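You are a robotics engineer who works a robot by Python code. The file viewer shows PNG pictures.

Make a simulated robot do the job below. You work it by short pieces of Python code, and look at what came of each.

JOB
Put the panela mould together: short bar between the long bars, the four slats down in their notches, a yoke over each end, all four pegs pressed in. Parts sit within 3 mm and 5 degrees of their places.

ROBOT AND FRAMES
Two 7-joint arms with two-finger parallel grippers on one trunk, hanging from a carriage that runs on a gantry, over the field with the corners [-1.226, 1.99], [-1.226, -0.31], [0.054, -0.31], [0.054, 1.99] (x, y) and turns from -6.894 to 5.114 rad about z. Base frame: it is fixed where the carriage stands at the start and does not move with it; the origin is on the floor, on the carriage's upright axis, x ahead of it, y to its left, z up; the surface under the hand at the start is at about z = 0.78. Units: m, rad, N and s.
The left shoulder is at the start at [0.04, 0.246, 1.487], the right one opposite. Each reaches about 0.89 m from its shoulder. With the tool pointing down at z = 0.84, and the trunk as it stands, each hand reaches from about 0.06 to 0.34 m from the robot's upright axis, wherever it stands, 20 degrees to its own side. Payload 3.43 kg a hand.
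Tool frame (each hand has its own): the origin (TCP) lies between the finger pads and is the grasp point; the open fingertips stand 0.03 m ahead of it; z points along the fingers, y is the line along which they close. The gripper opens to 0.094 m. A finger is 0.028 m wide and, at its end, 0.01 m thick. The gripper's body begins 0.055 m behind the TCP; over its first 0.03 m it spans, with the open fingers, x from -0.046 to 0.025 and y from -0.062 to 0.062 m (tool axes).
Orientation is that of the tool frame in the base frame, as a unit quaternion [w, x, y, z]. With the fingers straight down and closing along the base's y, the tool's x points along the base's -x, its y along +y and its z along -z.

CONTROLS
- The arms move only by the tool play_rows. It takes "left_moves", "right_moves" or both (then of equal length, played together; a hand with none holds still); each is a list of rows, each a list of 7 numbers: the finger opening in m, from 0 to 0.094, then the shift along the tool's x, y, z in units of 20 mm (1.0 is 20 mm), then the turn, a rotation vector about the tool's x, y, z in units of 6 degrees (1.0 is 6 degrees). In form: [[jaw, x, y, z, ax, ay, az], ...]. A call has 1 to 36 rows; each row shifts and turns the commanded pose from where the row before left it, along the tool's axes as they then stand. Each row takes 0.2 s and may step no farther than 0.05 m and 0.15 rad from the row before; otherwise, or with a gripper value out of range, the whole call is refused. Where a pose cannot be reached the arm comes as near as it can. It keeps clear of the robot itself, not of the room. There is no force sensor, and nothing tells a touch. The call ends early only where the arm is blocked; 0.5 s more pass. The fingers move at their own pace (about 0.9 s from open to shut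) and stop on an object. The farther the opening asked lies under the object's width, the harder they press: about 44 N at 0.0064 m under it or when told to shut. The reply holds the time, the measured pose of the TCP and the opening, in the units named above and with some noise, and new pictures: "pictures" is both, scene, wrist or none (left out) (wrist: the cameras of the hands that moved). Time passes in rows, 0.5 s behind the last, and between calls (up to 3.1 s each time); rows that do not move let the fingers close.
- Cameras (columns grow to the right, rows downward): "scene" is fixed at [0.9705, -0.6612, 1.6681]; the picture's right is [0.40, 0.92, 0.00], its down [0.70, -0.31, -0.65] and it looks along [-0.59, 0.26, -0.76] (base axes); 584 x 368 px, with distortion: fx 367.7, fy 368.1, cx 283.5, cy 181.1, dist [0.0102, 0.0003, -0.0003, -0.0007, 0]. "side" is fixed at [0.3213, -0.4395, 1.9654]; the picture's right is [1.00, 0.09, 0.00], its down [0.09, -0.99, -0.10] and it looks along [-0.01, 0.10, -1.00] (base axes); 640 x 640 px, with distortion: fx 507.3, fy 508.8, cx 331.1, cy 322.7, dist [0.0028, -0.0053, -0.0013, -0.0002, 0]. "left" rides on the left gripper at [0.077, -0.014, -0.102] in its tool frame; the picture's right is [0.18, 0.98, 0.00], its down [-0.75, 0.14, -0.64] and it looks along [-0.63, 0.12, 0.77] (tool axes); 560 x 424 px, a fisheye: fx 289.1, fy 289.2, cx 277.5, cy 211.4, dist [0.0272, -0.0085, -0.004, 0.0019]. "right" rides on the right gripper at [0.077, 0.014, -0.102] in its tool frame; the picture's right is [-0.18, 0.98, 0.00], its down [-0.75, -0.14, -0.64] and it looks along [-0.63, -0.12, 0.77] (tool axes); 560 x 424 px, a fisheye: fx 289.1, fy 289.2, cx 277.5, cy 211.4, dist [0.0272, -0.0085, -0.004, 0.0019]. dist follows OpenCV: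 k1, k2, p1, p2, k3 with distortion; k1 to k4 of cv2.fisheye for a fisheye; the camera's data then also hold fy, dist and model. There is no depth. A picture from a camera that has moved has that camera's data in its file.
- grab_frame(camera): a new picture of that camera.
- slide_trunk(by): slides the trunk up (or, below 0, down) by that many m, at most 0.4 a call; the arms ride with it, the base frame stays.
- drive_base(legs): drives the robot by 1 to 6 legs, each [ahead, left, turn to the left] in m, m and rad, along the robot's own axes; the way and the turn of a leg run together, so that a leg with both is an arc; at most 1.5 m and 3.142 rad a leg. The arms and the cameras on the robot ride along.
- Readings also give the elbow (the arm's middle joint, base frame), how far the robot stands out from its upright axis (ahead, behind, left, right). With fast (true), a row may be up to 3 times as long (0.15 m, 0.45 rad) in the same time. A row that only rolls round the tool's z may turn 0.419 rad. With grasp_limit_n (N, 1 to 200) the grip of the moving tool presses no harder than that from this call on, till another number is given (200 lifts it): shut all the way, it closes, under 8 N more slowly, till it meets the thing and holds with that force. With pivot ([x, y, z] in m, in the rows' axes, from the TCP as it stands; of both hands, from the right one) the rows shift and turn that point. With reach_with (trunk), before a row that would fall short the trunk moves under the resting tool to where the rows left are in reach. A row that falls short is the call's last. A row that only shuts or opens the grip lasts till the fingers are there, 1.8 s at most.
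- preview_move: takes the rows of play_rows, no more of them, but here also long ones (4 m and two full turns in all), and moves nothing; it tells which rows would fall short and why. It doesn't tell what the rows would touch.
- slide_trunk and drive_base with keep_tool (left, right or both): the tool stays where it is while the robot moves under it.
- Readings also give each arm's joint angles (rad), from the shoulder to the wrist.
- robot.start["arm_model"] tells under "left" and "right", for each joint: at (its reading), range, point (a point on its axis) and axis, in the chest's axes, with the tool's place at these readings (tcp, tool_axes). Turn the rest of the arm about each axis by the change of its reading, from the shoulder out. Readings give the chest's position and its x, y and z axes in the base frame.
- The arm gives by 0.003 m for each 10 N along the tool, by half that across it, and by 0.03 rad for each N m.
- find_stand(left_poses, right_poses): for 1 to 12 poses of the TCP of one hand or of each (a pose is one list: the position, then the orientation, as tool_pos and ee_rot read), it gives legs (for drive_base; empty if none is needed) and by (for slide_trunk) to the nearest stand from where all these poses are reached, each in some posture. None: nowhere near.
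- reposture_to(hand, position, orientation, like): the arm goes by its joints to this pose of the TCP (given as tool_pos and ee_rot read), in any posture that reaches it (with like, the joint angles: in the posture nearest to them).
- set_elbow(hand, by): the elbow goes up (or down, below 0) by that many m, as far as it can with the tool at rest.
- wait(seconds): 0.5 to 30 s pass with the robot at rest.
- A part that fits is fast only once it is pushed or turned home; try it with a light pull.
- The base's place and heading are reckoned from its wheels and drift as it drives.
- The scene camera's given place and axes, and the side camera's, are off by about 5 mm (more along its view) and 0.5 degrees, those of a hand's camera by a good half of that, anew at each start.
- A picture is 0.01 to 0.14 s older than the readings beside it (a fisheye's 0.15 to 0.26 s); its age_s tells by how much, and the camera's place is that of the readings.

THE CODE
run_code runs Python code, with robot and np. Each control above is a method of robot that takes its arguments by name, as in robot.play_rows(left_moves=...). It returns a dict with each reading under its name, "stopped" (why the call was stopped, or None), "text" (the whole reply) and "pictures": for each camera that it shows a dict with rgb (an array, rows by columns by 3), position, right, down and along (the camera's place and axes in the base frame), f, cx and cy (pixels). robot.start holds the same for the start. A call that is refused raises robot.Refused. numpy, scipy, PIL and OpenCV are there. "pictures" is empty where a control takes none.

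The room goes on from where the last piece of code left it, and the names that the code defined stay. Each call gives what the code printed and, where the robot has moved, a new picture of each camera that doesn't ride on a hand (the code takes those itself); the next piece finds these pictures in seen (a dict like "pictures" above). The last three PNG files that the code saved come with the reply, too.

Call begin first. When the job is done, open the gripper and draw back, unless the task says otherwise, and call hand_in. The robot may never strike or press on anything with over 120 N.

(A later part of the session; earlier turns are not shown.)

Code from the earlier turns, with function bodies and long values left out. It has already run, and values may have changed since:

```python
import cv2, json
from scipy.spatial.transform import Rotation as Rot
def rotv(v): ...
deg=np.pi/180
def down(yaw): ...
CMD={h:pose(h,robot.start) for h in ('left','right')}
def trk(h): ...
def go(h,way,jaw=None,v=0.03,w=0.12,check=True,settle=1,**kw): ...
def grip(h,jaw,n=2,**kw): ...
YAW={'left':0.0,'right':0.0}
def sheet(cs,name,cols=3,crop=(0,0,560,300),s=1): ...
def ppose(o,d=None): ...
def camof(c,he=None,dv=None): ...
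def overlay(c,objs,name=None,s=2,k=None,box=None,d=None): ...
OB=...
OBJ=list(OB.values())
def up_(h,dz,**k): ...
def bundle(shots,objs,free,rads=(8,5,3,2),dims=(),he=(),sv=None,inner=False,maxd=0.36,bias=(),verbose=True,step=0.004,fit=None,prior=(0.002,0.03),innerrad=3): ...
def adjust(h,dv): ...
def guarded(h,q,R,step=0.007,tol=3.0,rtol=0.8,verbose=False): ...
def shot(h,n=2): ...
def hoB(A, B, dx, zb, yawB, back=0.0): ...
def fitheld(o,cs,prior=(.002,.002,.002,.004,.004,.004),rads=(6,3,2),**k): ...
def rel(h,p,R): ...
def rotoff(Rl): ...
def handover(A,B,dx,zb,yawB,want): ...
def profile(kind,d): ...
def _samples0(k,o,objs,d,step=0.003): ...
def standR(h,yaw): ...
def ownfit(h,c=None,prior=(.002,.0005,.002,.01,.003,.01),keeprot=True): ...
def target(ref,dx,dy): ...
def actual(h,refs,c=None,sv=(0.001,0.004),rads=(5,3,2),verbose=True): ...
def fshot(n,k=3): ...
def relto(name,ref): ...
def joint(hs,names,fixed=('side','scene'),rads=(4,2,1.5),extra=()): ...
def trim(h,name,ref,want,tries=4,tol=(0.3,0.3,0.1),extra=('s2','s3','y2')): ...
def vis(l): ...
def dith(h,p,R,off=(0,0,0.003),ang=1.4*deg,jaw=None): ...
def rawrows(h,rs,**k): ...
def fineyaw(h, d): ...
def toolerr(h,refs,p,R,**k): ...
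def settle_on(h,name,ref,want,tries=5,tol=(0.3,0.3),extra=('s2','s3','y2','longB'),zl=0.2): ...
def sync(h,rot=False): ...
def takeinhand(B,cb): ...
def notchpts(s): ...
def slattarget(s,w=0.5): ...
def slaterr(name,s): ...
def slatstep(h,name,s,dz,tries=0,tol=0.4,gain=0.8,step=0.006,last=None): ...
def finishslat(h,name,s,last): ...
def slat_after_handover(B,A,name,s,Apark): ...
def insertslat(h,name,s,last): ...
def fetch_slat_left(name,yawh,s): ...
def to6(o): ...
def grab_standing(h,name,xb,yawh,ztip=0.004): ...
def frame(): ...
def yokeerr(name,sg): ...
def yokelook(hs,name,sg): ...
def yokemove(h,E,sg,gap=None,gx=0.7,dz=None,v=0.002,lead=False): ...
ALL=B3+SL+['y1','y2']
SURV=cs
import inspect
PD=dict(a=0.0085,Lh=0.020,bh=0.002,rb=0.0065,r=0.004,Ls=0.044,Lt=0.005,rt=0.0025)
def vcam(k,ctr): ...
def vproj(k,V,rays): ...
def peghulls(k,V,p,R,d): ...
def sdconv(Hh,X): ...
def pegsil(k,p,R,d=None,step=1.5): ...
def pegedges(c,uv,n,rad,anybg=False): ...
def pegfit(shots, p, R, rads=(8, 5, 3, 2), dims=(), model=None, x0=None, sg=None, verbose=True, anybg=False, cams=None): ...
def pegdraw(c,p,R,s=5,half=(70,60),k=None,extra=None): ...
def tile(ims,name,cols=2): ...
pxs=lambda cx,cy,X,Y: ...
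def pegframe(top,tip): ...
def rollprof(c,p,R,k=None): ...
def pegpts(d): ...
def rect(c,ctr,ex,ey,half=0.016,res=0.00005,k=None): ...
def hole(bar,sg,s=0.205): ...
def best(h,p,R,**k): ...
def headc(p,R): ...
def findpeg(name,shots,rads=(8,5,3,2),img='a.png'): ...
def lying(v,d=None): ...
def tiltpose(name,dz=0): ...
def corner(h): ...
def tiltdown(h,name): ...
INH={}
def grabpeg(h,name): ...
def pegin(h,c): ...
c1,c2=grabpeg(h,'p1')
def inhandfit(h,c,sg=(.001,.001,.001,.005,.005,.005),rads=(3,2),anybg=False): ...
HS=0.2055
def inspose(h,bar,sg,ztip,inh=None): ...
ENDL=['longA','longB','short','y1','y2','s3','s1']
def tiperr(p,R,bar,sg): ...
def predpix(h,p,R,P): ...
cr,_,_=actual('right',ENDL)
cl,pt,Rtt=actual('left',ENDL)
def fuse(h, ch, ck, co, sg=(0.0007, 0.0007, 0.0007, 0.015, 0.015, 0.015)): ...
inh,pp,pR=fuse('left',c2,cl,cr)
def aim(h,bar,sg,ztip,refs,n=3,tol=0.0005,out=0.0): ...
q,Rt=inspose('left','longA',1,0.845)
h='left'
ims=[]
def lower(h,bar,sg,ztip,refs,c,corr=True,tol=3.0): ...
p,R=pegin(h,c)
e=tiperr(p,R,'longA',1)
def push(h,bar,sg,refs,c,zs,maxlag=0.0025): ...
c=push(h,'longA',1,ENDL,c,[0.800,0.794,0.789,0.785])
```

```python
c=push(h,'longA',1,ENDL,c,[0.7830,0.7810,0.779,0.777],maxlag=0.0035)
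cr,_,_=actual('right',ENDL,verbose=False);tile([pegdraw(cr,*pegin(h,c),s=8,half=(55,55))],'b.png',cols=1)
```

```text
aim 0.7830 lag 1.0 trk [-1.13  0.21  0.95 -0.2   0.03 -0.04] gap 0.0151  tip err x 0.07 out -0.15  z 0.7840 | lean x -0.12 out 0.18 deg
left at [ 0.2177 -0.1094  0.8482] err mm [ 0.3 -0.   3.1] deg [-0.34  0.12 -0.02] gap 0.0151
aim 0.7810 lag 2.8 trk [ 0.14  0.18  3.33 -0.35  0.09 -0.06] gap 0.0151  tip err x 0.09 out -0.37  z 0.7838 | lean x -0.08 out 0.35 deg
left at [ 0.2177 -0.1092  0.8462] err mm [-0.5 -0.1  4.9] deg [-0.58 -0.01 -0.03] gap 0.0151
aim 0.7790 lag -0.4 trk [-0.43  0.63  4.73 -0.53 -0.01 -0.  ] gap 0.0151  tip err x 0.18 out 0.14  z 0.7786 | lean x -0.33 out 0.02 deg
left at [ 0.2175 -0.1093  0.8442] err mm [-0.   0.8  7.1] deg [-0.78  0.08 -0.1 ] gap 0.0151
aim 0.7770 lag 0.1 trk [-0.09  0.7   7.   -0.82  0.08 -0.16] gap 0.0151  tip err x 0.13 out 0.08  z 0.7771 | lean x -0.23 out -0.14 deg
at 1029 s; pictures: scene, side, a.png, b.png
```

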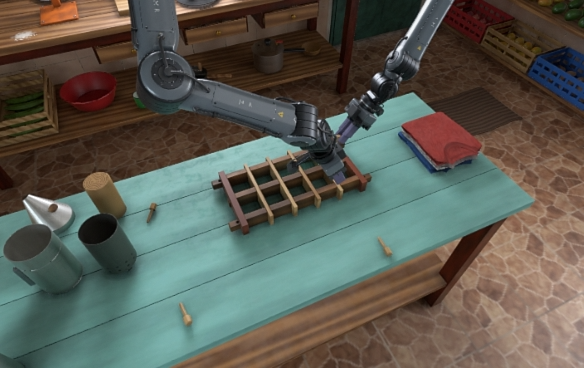

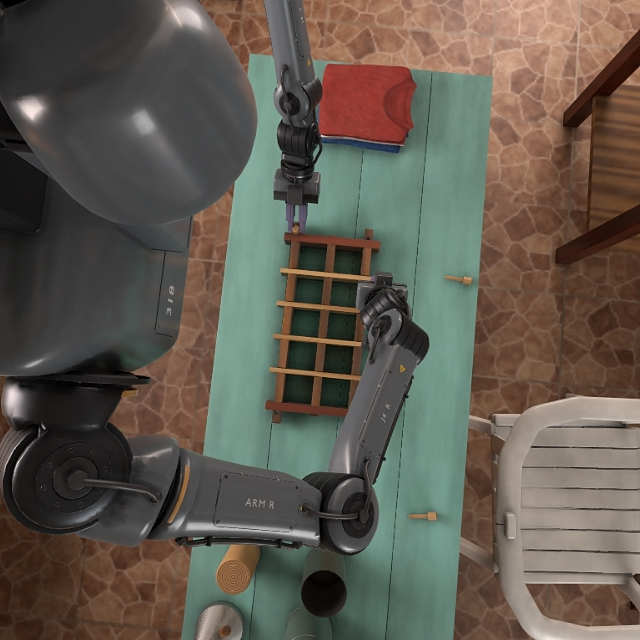

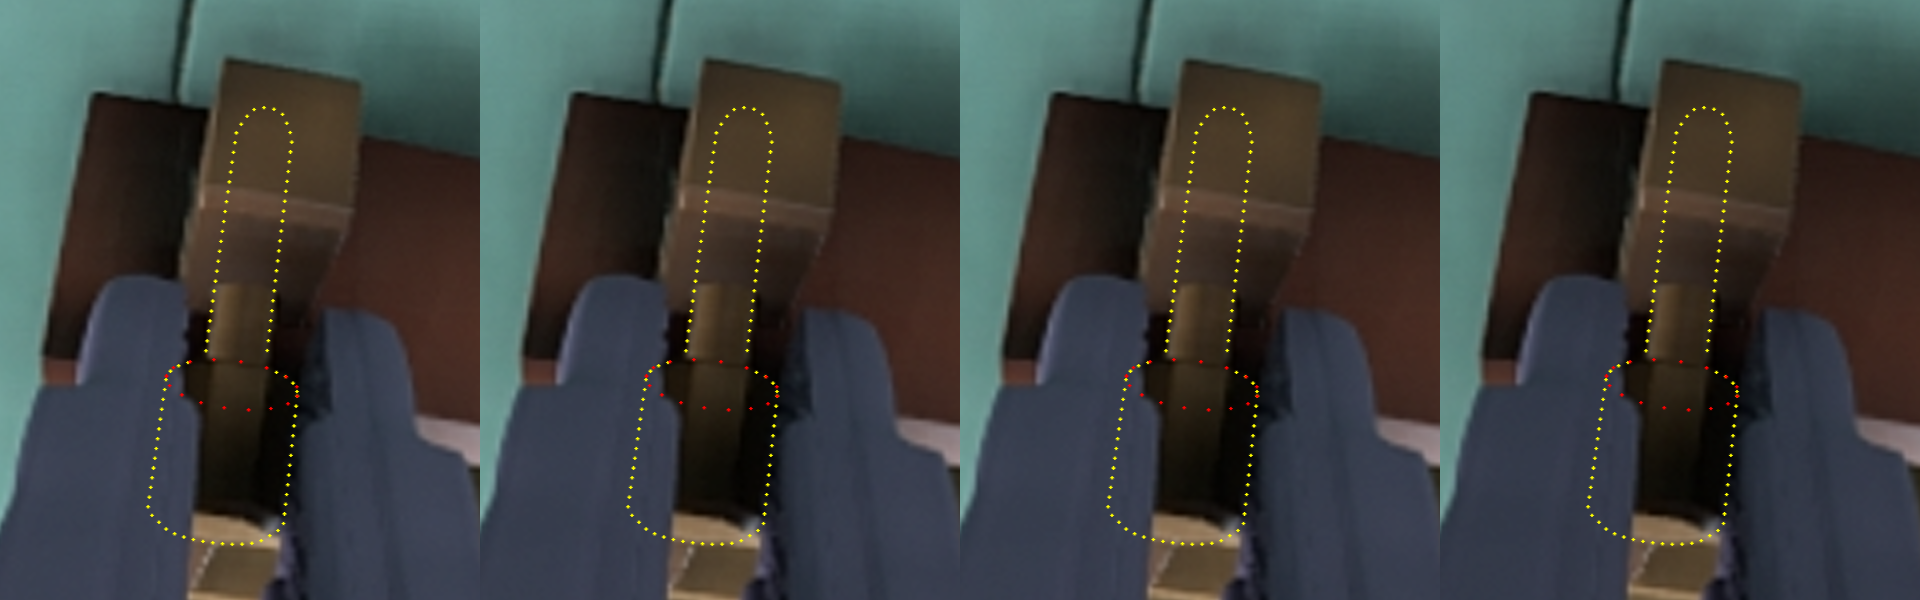

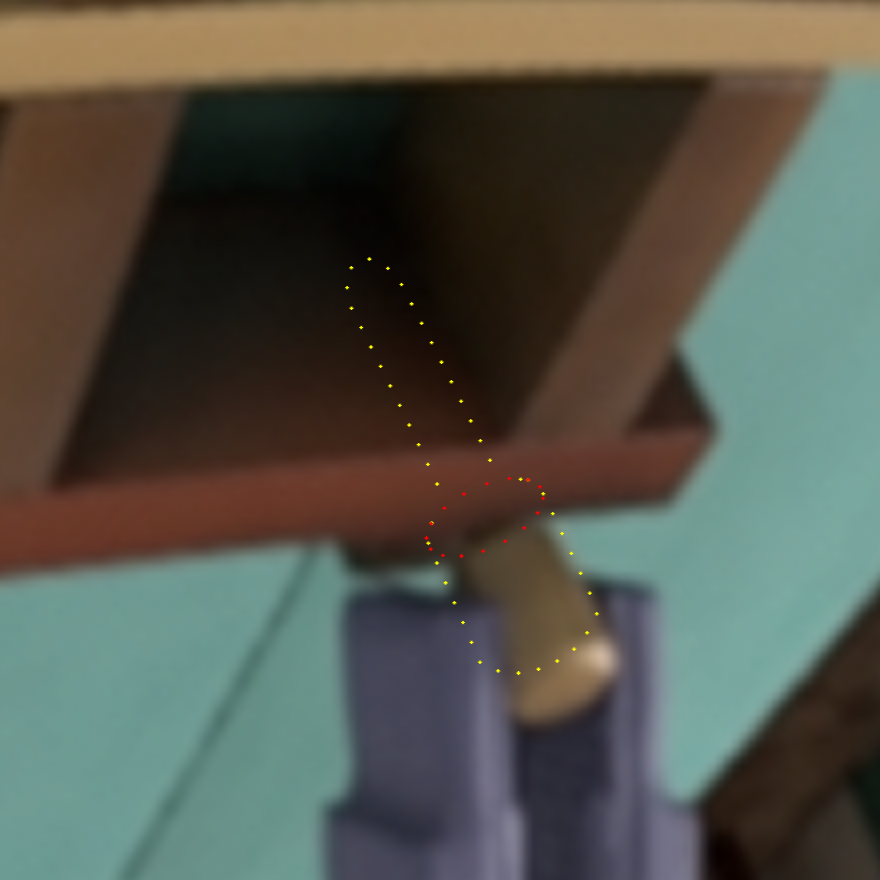

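```python
def act2(h,refs,verbose=False):
    c=shot(h);c['cmd']=c['meas'];c.pop('dv',None)
    bundle([c],OBJ,[],fit=[OB[k] for k in refs],rads=(5,3,2),sv=(0.001,0.004),inner=True,step=0.002,verbose=verbose);return c
c=act2(h,ENDL,True);tiperr(*pegin(h,c),'longA',1);i1=pegdraw(c,*pegin(h,c),s=7,half=(60,65))
up_(h,0.0065,v=0.0035,settle=0)
c=act2(h,ENDL,True);tiperr(*pegin(h,c),'longA',1);i2=pegdraw(c,*pegin(h,c),s=7,half=(60,65));print(trk(h))
tile([i1,i2],'a.png')
cr=act2('right',ENDL);tile([pegdraw(cr,*pegin(h,c),s=10,half=(45,45))],'b.png',cols=1)
```

```text
n 598 med 0.173 in.5 0.81
  tip err x 0.09 out -0.31  z 0.7839 | lean x -0.05 out 0.92 deg
left at [ 0.2175 -0.1093  0.8507] err mm [-0.4 -0.1  0.8] deg [-0.42 -0.14 -0.05] gap 0.0151
  n 603 med 0.171 in.5 0.82
  tip err x 0.07 out -0.26  z 0.7841 | lean x -0.18 out 0.50 deg
[-0.766   0.3436  0.7332 -0.4724 -0.0576 -0.0157]
at 1030 s; pictures: scene, side, a.png, b.png
```

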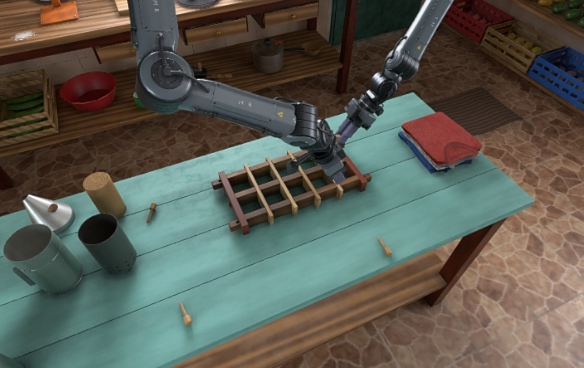

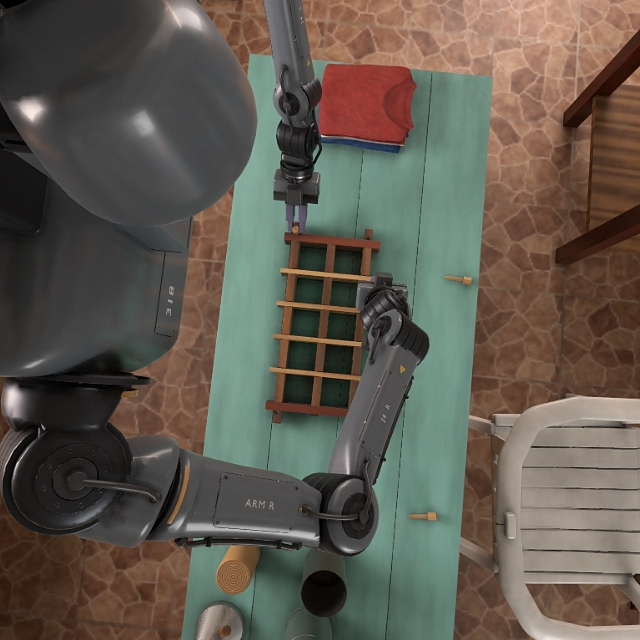

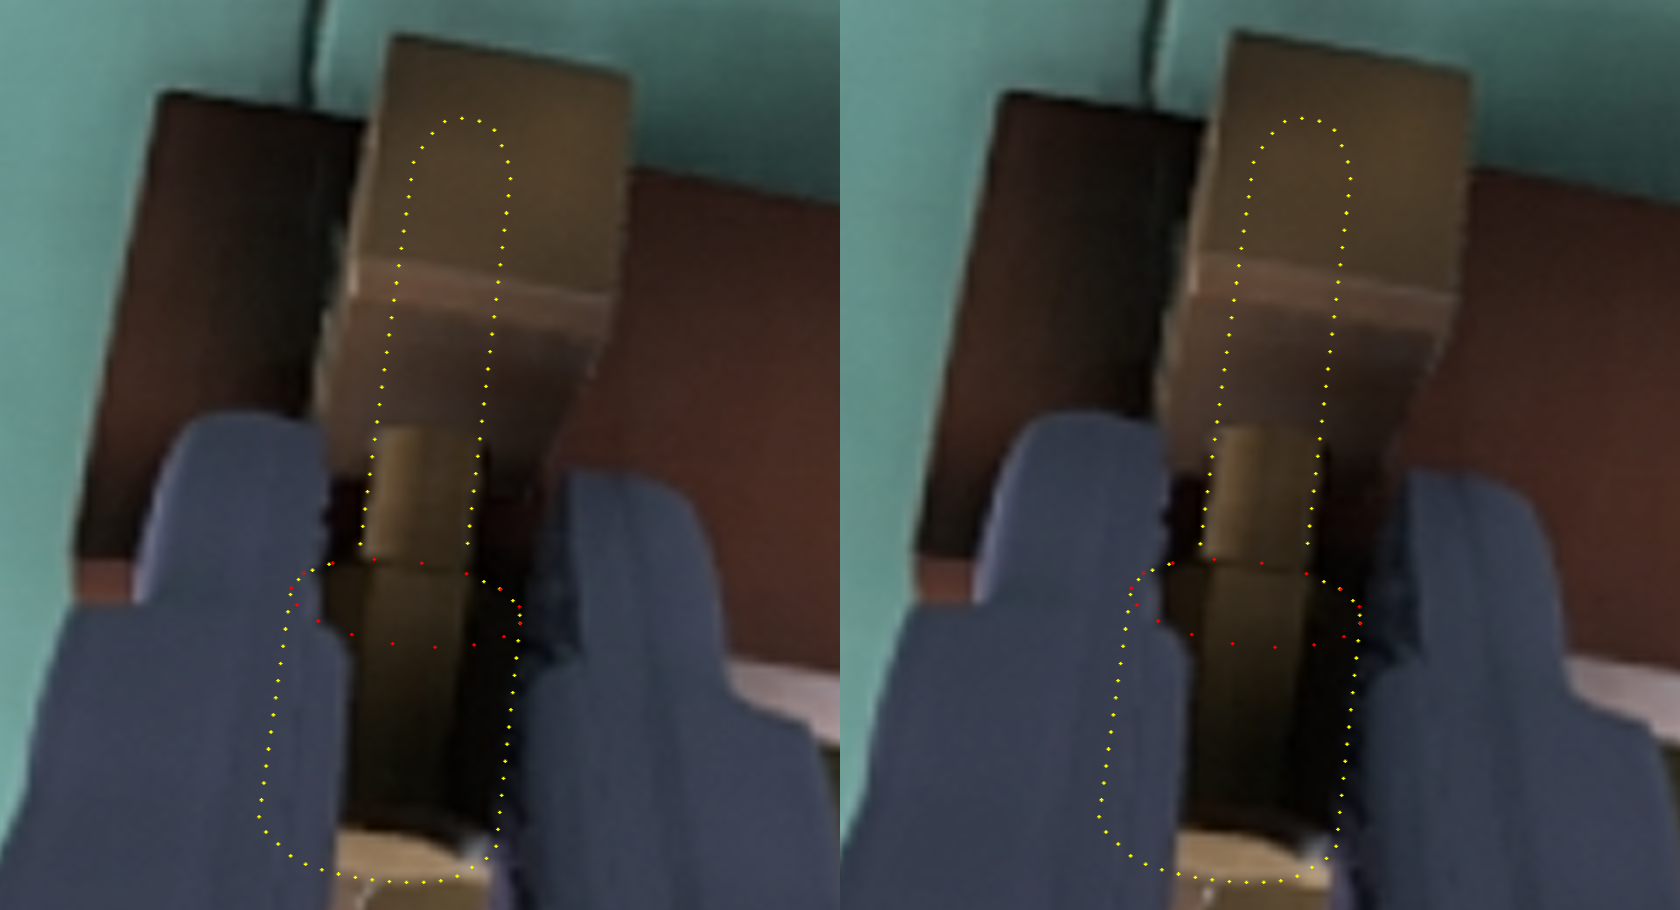

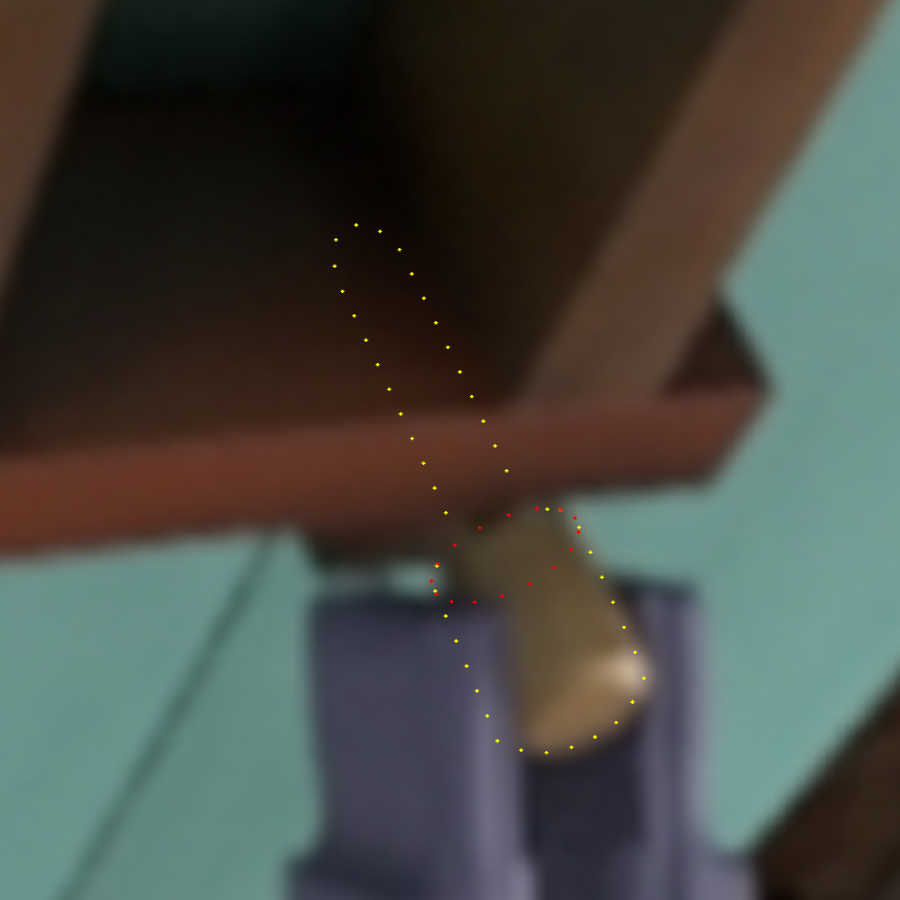

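```python
cr0=shot('right');c0=c
up_(h,0.003,v=0.0035,settle=0)
c=act2(h,ENDL,True);tiperr(*pegin(h,c),'longA',1);print(trk(h),np.round(c['dv']*1000,2),c['meas'][0],c0['meas'][0])
cr1=shot('right')
tile([pegdraw(x,*pegin(h,x),s=7,half=(60,65)) for x in(c0,c)],'a.png')
tile([cv2.resize(x['rgb'][70:200,400:530],None,fx=7,fy=7,interpolation=cv2.INTER_CUBIC) for x in(cr0,cr1)],'b.png')
```

```text
left at [ 0.2175 -0.1093  0.8537] err mm [-1.5  1.2 -1.1] deg [-0.09 -0.04  0.04] gap 0.0151
  n 626 med 0.223 in.5 0.77
  tip err x -0.30 out 0.67  z 0.7847 | lean x -0.13 out 0.08 deg
[-1.9294  1.1853 -0.8357  0.008   0.0813 -0.0219] [ 1.64 -0.5  -0.2  -2.28 -2.69  0.25] [ 0.2156 -0.1081  0.8529] [ 0.2168 -0.1089  0.8515]
at 1031 s; pictures: scene, side, a.png, b.png
```

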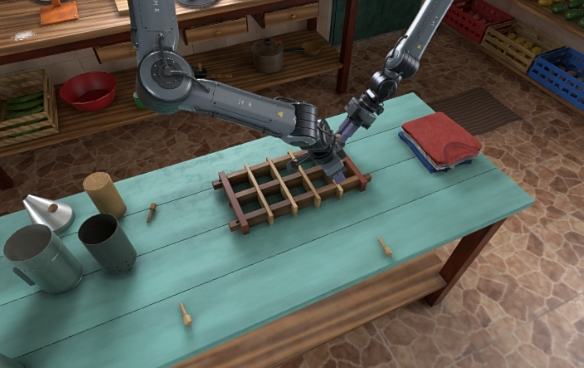

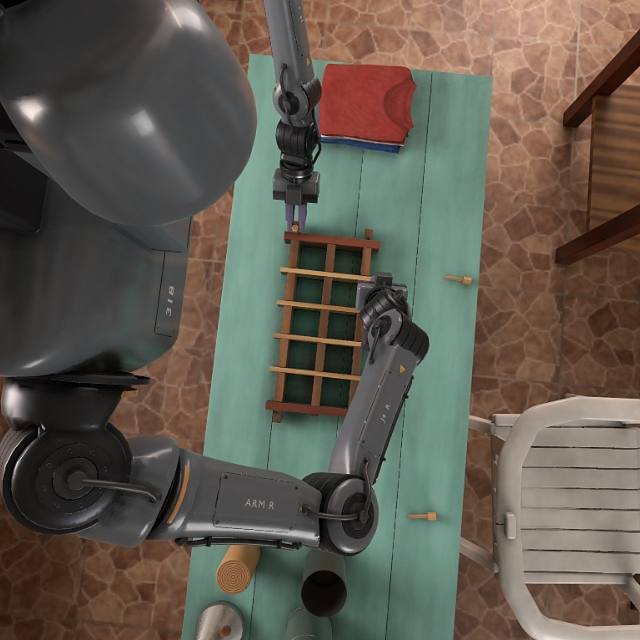

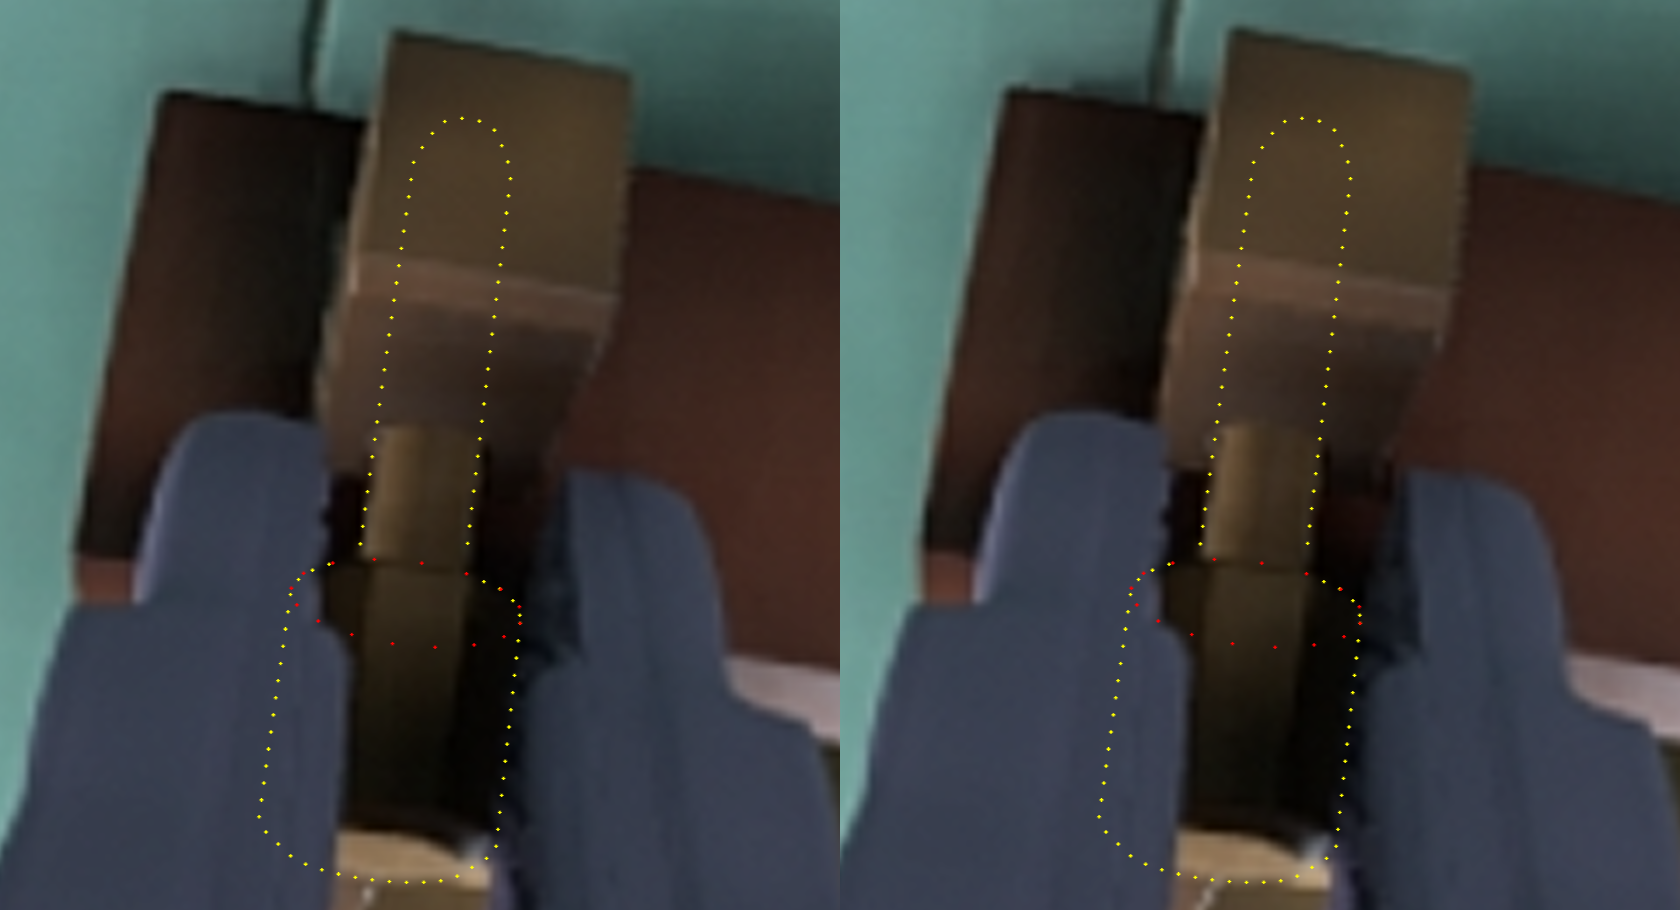

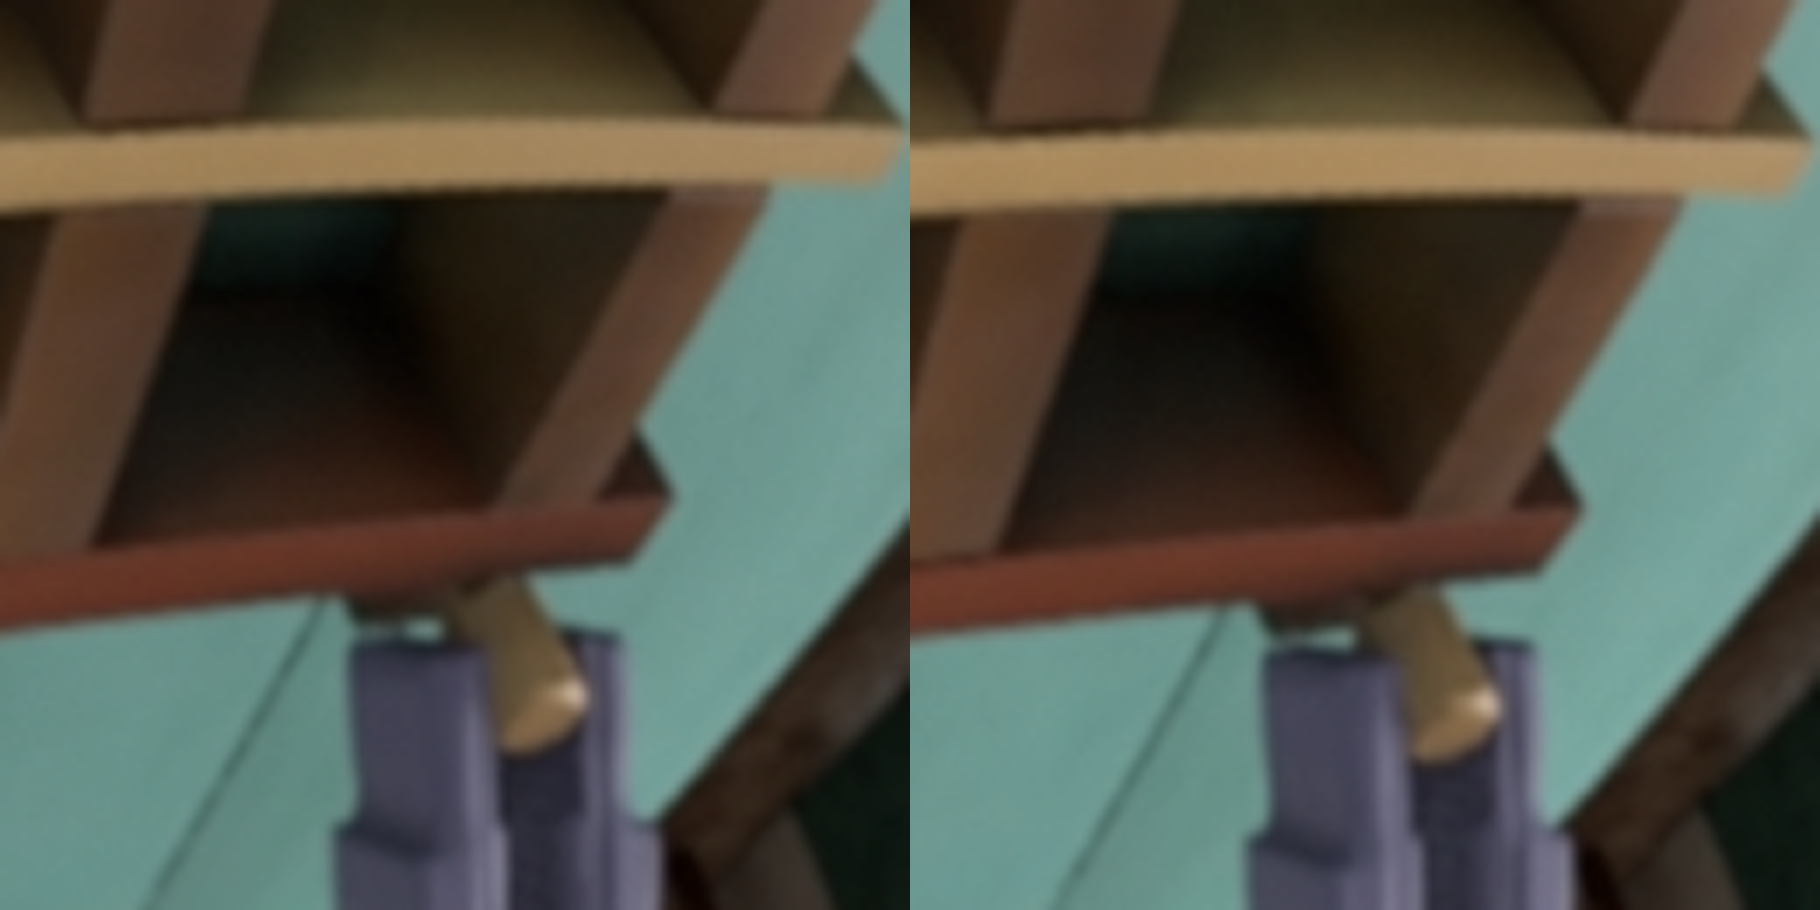

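```python
go(h,(CMD[h][0]+np.array([0.001,-0.001,-0.003]),CMD[h][1]),v=0.0035,settle=0,check=False)
c=act2(h,ENDL,True);tiperr(*pegin(h,c),'longA',1);print(trk(h),c['meas'][0],c0['meas'][0])
grip(h,0.024);grip(h,0.04)
ca=act2(h,ENDL,True)
sync(h);go(h,(CMD[h][0]-CMD[h][1][:,2]*0.05,CMD[h][1]),v=0.012)
cb=act2(h,ENDL,True);cr=act2('right',ENDL,True)
q=hole('longA',1,HS)[0];pp=np.r_[q[:2],0.8272];pR=np.eye(3)
tile([pegdraw(x,pp,pR,s=7,half=(60,65)) for x in(ca,cb)],'a.png');overlay(cb,OBJ,'b.png')
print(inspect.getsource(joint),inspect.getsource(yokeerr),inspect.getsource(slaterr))
```

```text
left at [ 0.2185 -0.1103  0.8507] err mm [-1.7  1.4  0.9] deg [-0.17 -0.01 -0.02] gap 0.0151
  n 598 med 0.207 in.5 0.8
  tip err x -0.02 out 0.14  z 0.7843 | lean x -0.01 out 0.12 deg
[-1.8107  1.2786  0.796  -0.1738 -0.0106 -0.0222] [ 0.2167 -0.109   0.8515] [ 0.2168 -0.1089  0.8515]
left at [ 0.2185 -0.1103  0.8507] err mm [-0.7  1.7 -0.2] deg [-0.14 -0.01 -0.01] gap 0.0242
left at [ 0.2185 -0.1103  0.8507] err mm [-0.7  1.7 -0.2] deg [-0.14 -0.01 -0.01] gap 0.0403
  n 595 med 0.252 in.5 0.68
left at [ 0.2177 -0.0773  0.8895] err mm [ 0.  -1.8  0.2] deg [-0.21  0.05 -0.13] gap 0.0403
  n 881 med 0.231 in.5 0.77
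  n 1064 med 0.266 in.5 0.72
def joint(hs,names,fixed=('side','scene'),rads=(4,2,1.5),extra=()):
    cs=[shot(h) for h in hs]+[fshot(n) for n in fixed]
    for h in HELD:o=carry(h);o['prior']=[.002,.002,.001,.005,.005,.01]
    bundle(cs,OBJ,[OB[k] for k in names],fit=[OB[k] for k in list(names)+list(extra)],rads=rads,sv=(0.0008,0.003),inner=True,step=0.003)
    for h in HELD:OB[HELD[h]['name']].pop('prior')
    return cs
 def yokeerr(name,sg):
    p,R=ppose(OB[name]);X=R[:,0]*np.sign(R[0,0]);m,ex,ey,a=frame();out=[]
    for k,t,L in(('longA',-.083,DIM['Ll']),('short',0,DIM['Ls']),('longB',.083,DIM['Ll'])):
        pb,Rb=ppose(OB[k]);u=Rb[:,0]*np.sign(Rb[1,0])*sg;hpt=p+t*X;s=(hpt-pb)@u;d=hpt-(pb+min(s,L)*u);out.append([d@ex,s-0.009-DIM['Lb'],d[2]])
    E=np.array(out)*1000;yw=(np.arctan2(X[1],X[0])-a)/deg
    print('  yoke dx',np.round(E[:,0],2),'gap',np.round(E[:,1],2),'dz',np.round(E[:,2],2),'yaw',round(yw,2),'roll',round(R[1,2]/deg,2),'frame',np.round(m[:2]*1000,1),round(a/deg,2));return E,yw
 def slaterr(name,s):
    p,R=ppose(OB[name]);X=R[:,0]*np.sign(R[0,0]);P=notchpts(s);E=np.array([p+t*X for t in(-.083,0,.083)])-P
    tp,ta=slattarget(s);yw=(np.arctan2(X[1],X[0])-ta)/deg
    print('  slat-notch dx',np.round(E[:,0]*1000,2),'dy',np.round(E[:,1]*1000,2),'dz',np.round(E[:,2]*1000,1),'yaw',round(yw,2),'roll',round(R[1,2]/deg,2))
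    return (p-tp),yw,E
at 1037 s; pictures: scene, side, a.png, b.png
```

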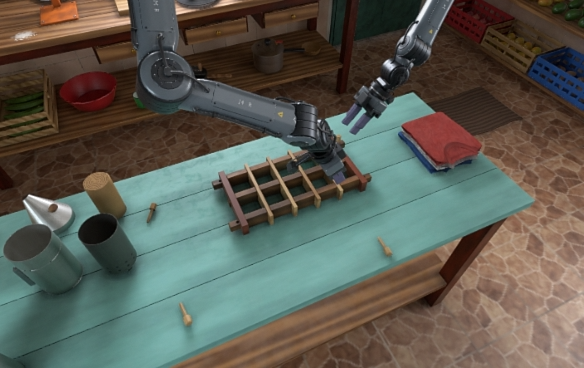

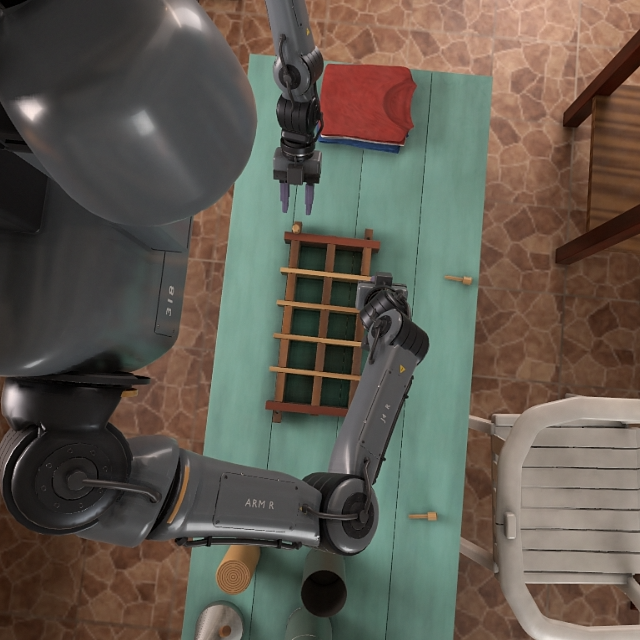

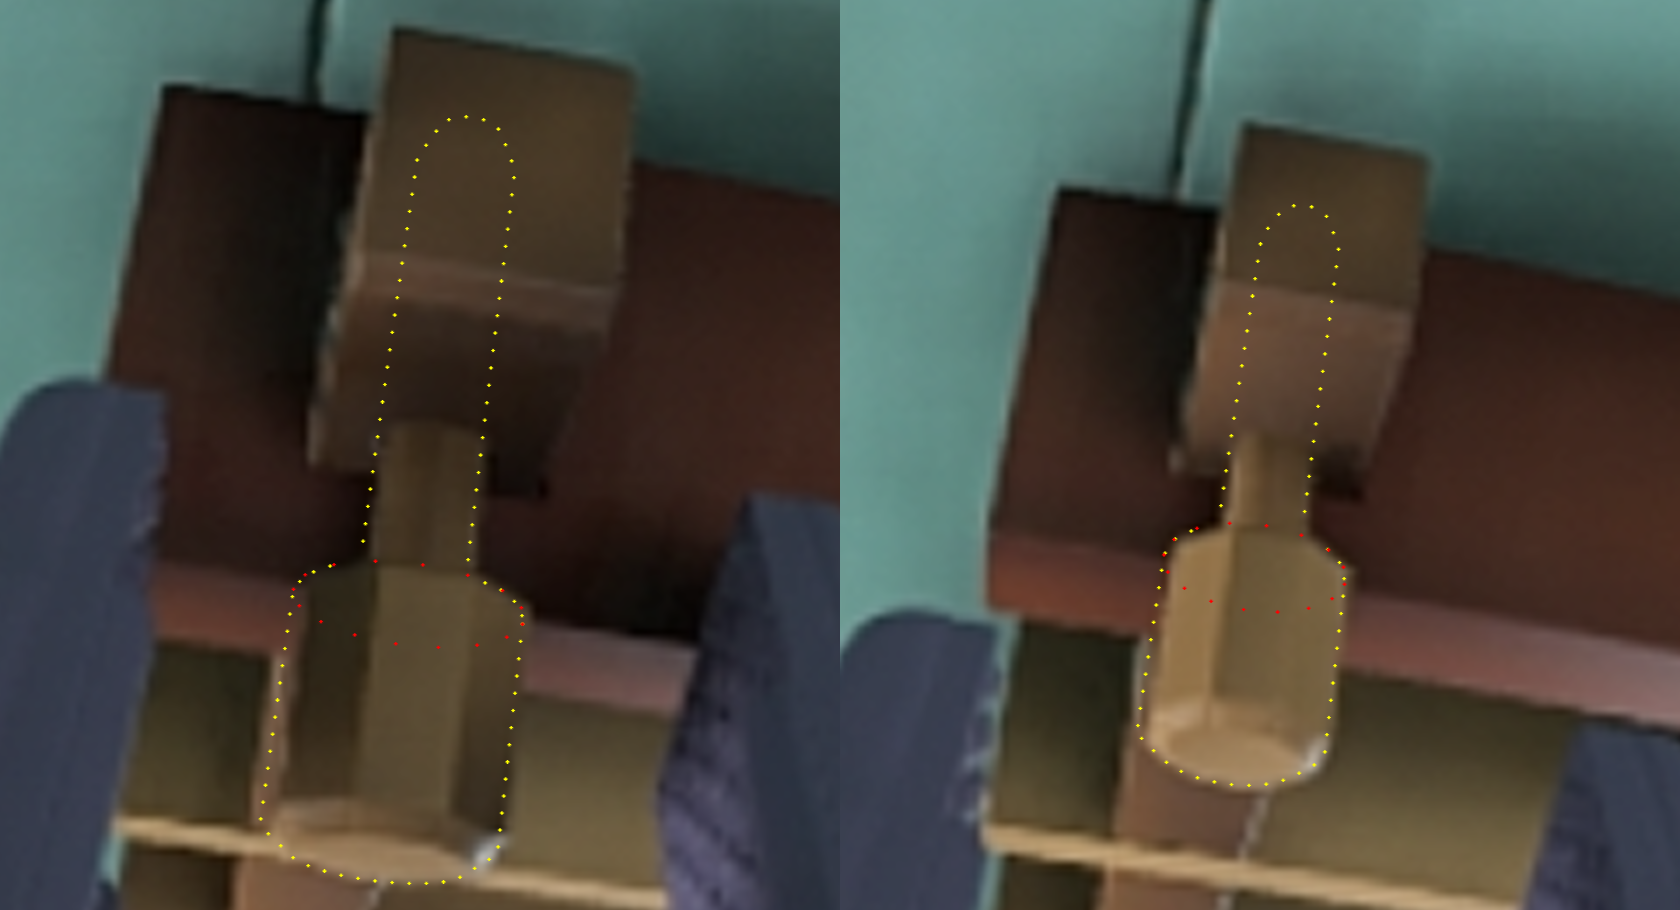

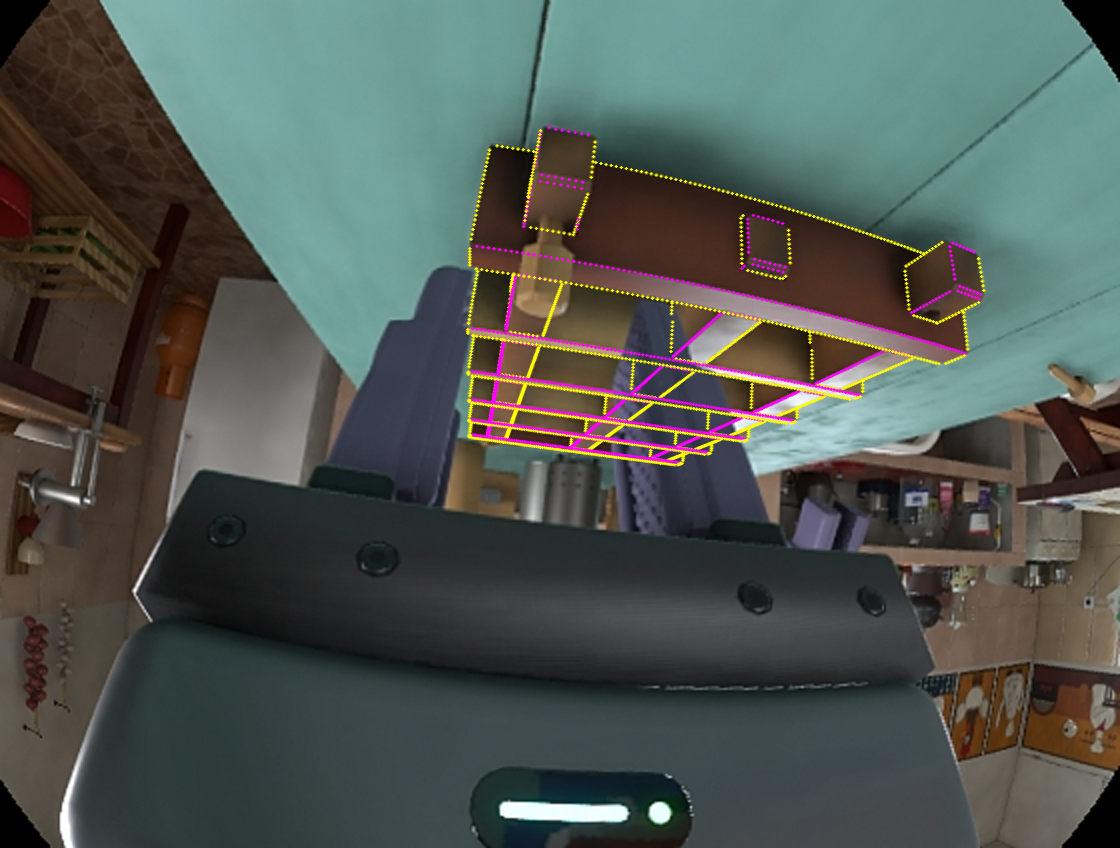

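```python
print([np.round(SURV[i]['cmd'][0],3) for i in(0,1,5,6)],ALL)
def survey():
    cs=[];sync('left');sync('right')
    for h,sg,xs in(('right',-1,(0.37,0.23)),('left',1,(0.23,0.37))):
        yw=-sg*90*deg;y=-0.3369+sg*0.16
        if CMD[h][0][2]<0.92:up_(h,0.93-CMD[h][0][2],quiet=True)
        for x in xs:
            go(h,(np.array([x,y,0.915]),down(yw)),jaw=0.094,quiet=True);YAW[h]=yw;c=shot(h);c['cmd']=c['meas'];cs.append(c)
        if h=='right':go(h,(np.array([0.3,-0.62,0.95]),down(yw)),quiet=True)
    return cs
def refit(cs):
    old={k:ppose(OB[k])[0].copy() for k in OB}
    bundle(cs,OBJ,OBJ,rads=(4,3,2,1.5),sv=(0.0008,0.003),inner=True,step=0.003)
    print({k:np.round((ppose(OB[k])[0]-old[k])*1000,2).tolist() for k in OB})
    yokeerr('y1',-1);yokeerr('y2',1)
    for n,s in(('s4',-.1125),('s2',-.0375),('s1',.0375),('s3',.1125)):slaterr(n,s)
def holeviews(items,name):
    ims=[]
    for c,bar,sg in items:
        q,ex,ey=hole(bar,sg,HS);im=np.clip(rect(c,q,ex,ey)*1.6,0,255).astype(np.uint8)
        for a in np.arange(0,360,15)*deg:cv2.circle(im,(int(320+94*np.cos(a)),int(320+94*np.sin(a))),2,(255,255,0),-1)
        for x in(-180,180):cv2.line(im,(320+x,0),(320+x,640),(0,0,255),1)
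        cv2.line(im,(0,320+sg*100),(640,320+sg*100),(0,0,255),1);ims.append(im)
    tile(ims,name)
S2=survey();refit(S2+[fshot('side')])
sheet(S2,'a.png',cols=2,crop=(0,0,560,300),s=1.5)
holeviews([(S2[0],'longB',-1),(S2[1],'longA',-1),(S2[2],'longA',1),(S2[3],'longB',1)],'b.png')
```

```text
[array([ 0.226, -0.17 ,  0.866]), array([ 0.389, -0.169,  0.865]), array([ 0.391, -0.503,  0.864]), array([ 0.224, -0.501,  0.867])] ['short', 'longA', 'longB', 's4', 's2', 's1', 's3', 'y1', 'y2']
  n 4863 med 0.204 in.5 0.8
{'longA': [0.04, 1.16, 0.0], 'longB': [-0.23, -0.24, 0.0], 'short': [-0.23, 0.12, 0.0], 'y1': [-0.13, 0.06, 0.0], 'y2': [-0.43, 0.75, 0.0], 's1': [-0.18, -0.01, 0.0], 's2': [-0.32, 0.6, 0.0], 's3': [0.12, 0.37, 0.0], 's4': [-0.37, 0.98, 0.0]}
  yoke dx [-0.06 -0.03 -0.16] gap [ 1.52  0.08 -0.53] dz [0. 0. 0.] yaw 0.31 roll -0.0 frame [ 299.9 -336.6] -0.16
  yoke dx [-0.04  0.45  0.38] gap [-0.25  0.39  0.22] dz [0. 0. 0.] yaw -0.24 roll -0.0 frame [ 299.9 -336.6] -0.16
  slat-notch dx [-0.4  -0.27 -0.39] dy [0.23 0.56 0.07] dz [0. 0. 0.] yaw -0.26 roll 0.0
  slat-notch dx [-0.15  0.07 -0.04] dy [ 0.39  0.59 -0.01] dz [0. 0. 0.] yaw -0.34 roll 0.0
  slat-notch dx [-0.42 -0.11 -0.21] dy [-0.98 -0.28 -0.41] dz [0. 0. 0.] yaw -0.0 roll 0.0
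  slat-notch dx [-0.22  0.18  0.09] dy [-0.72 -0.2  -0.5 ] dz [0. 0. 0.] yaw -0.12 roll -0.0
at 1049 s; pictures: scene, side, a.png, b.png
```

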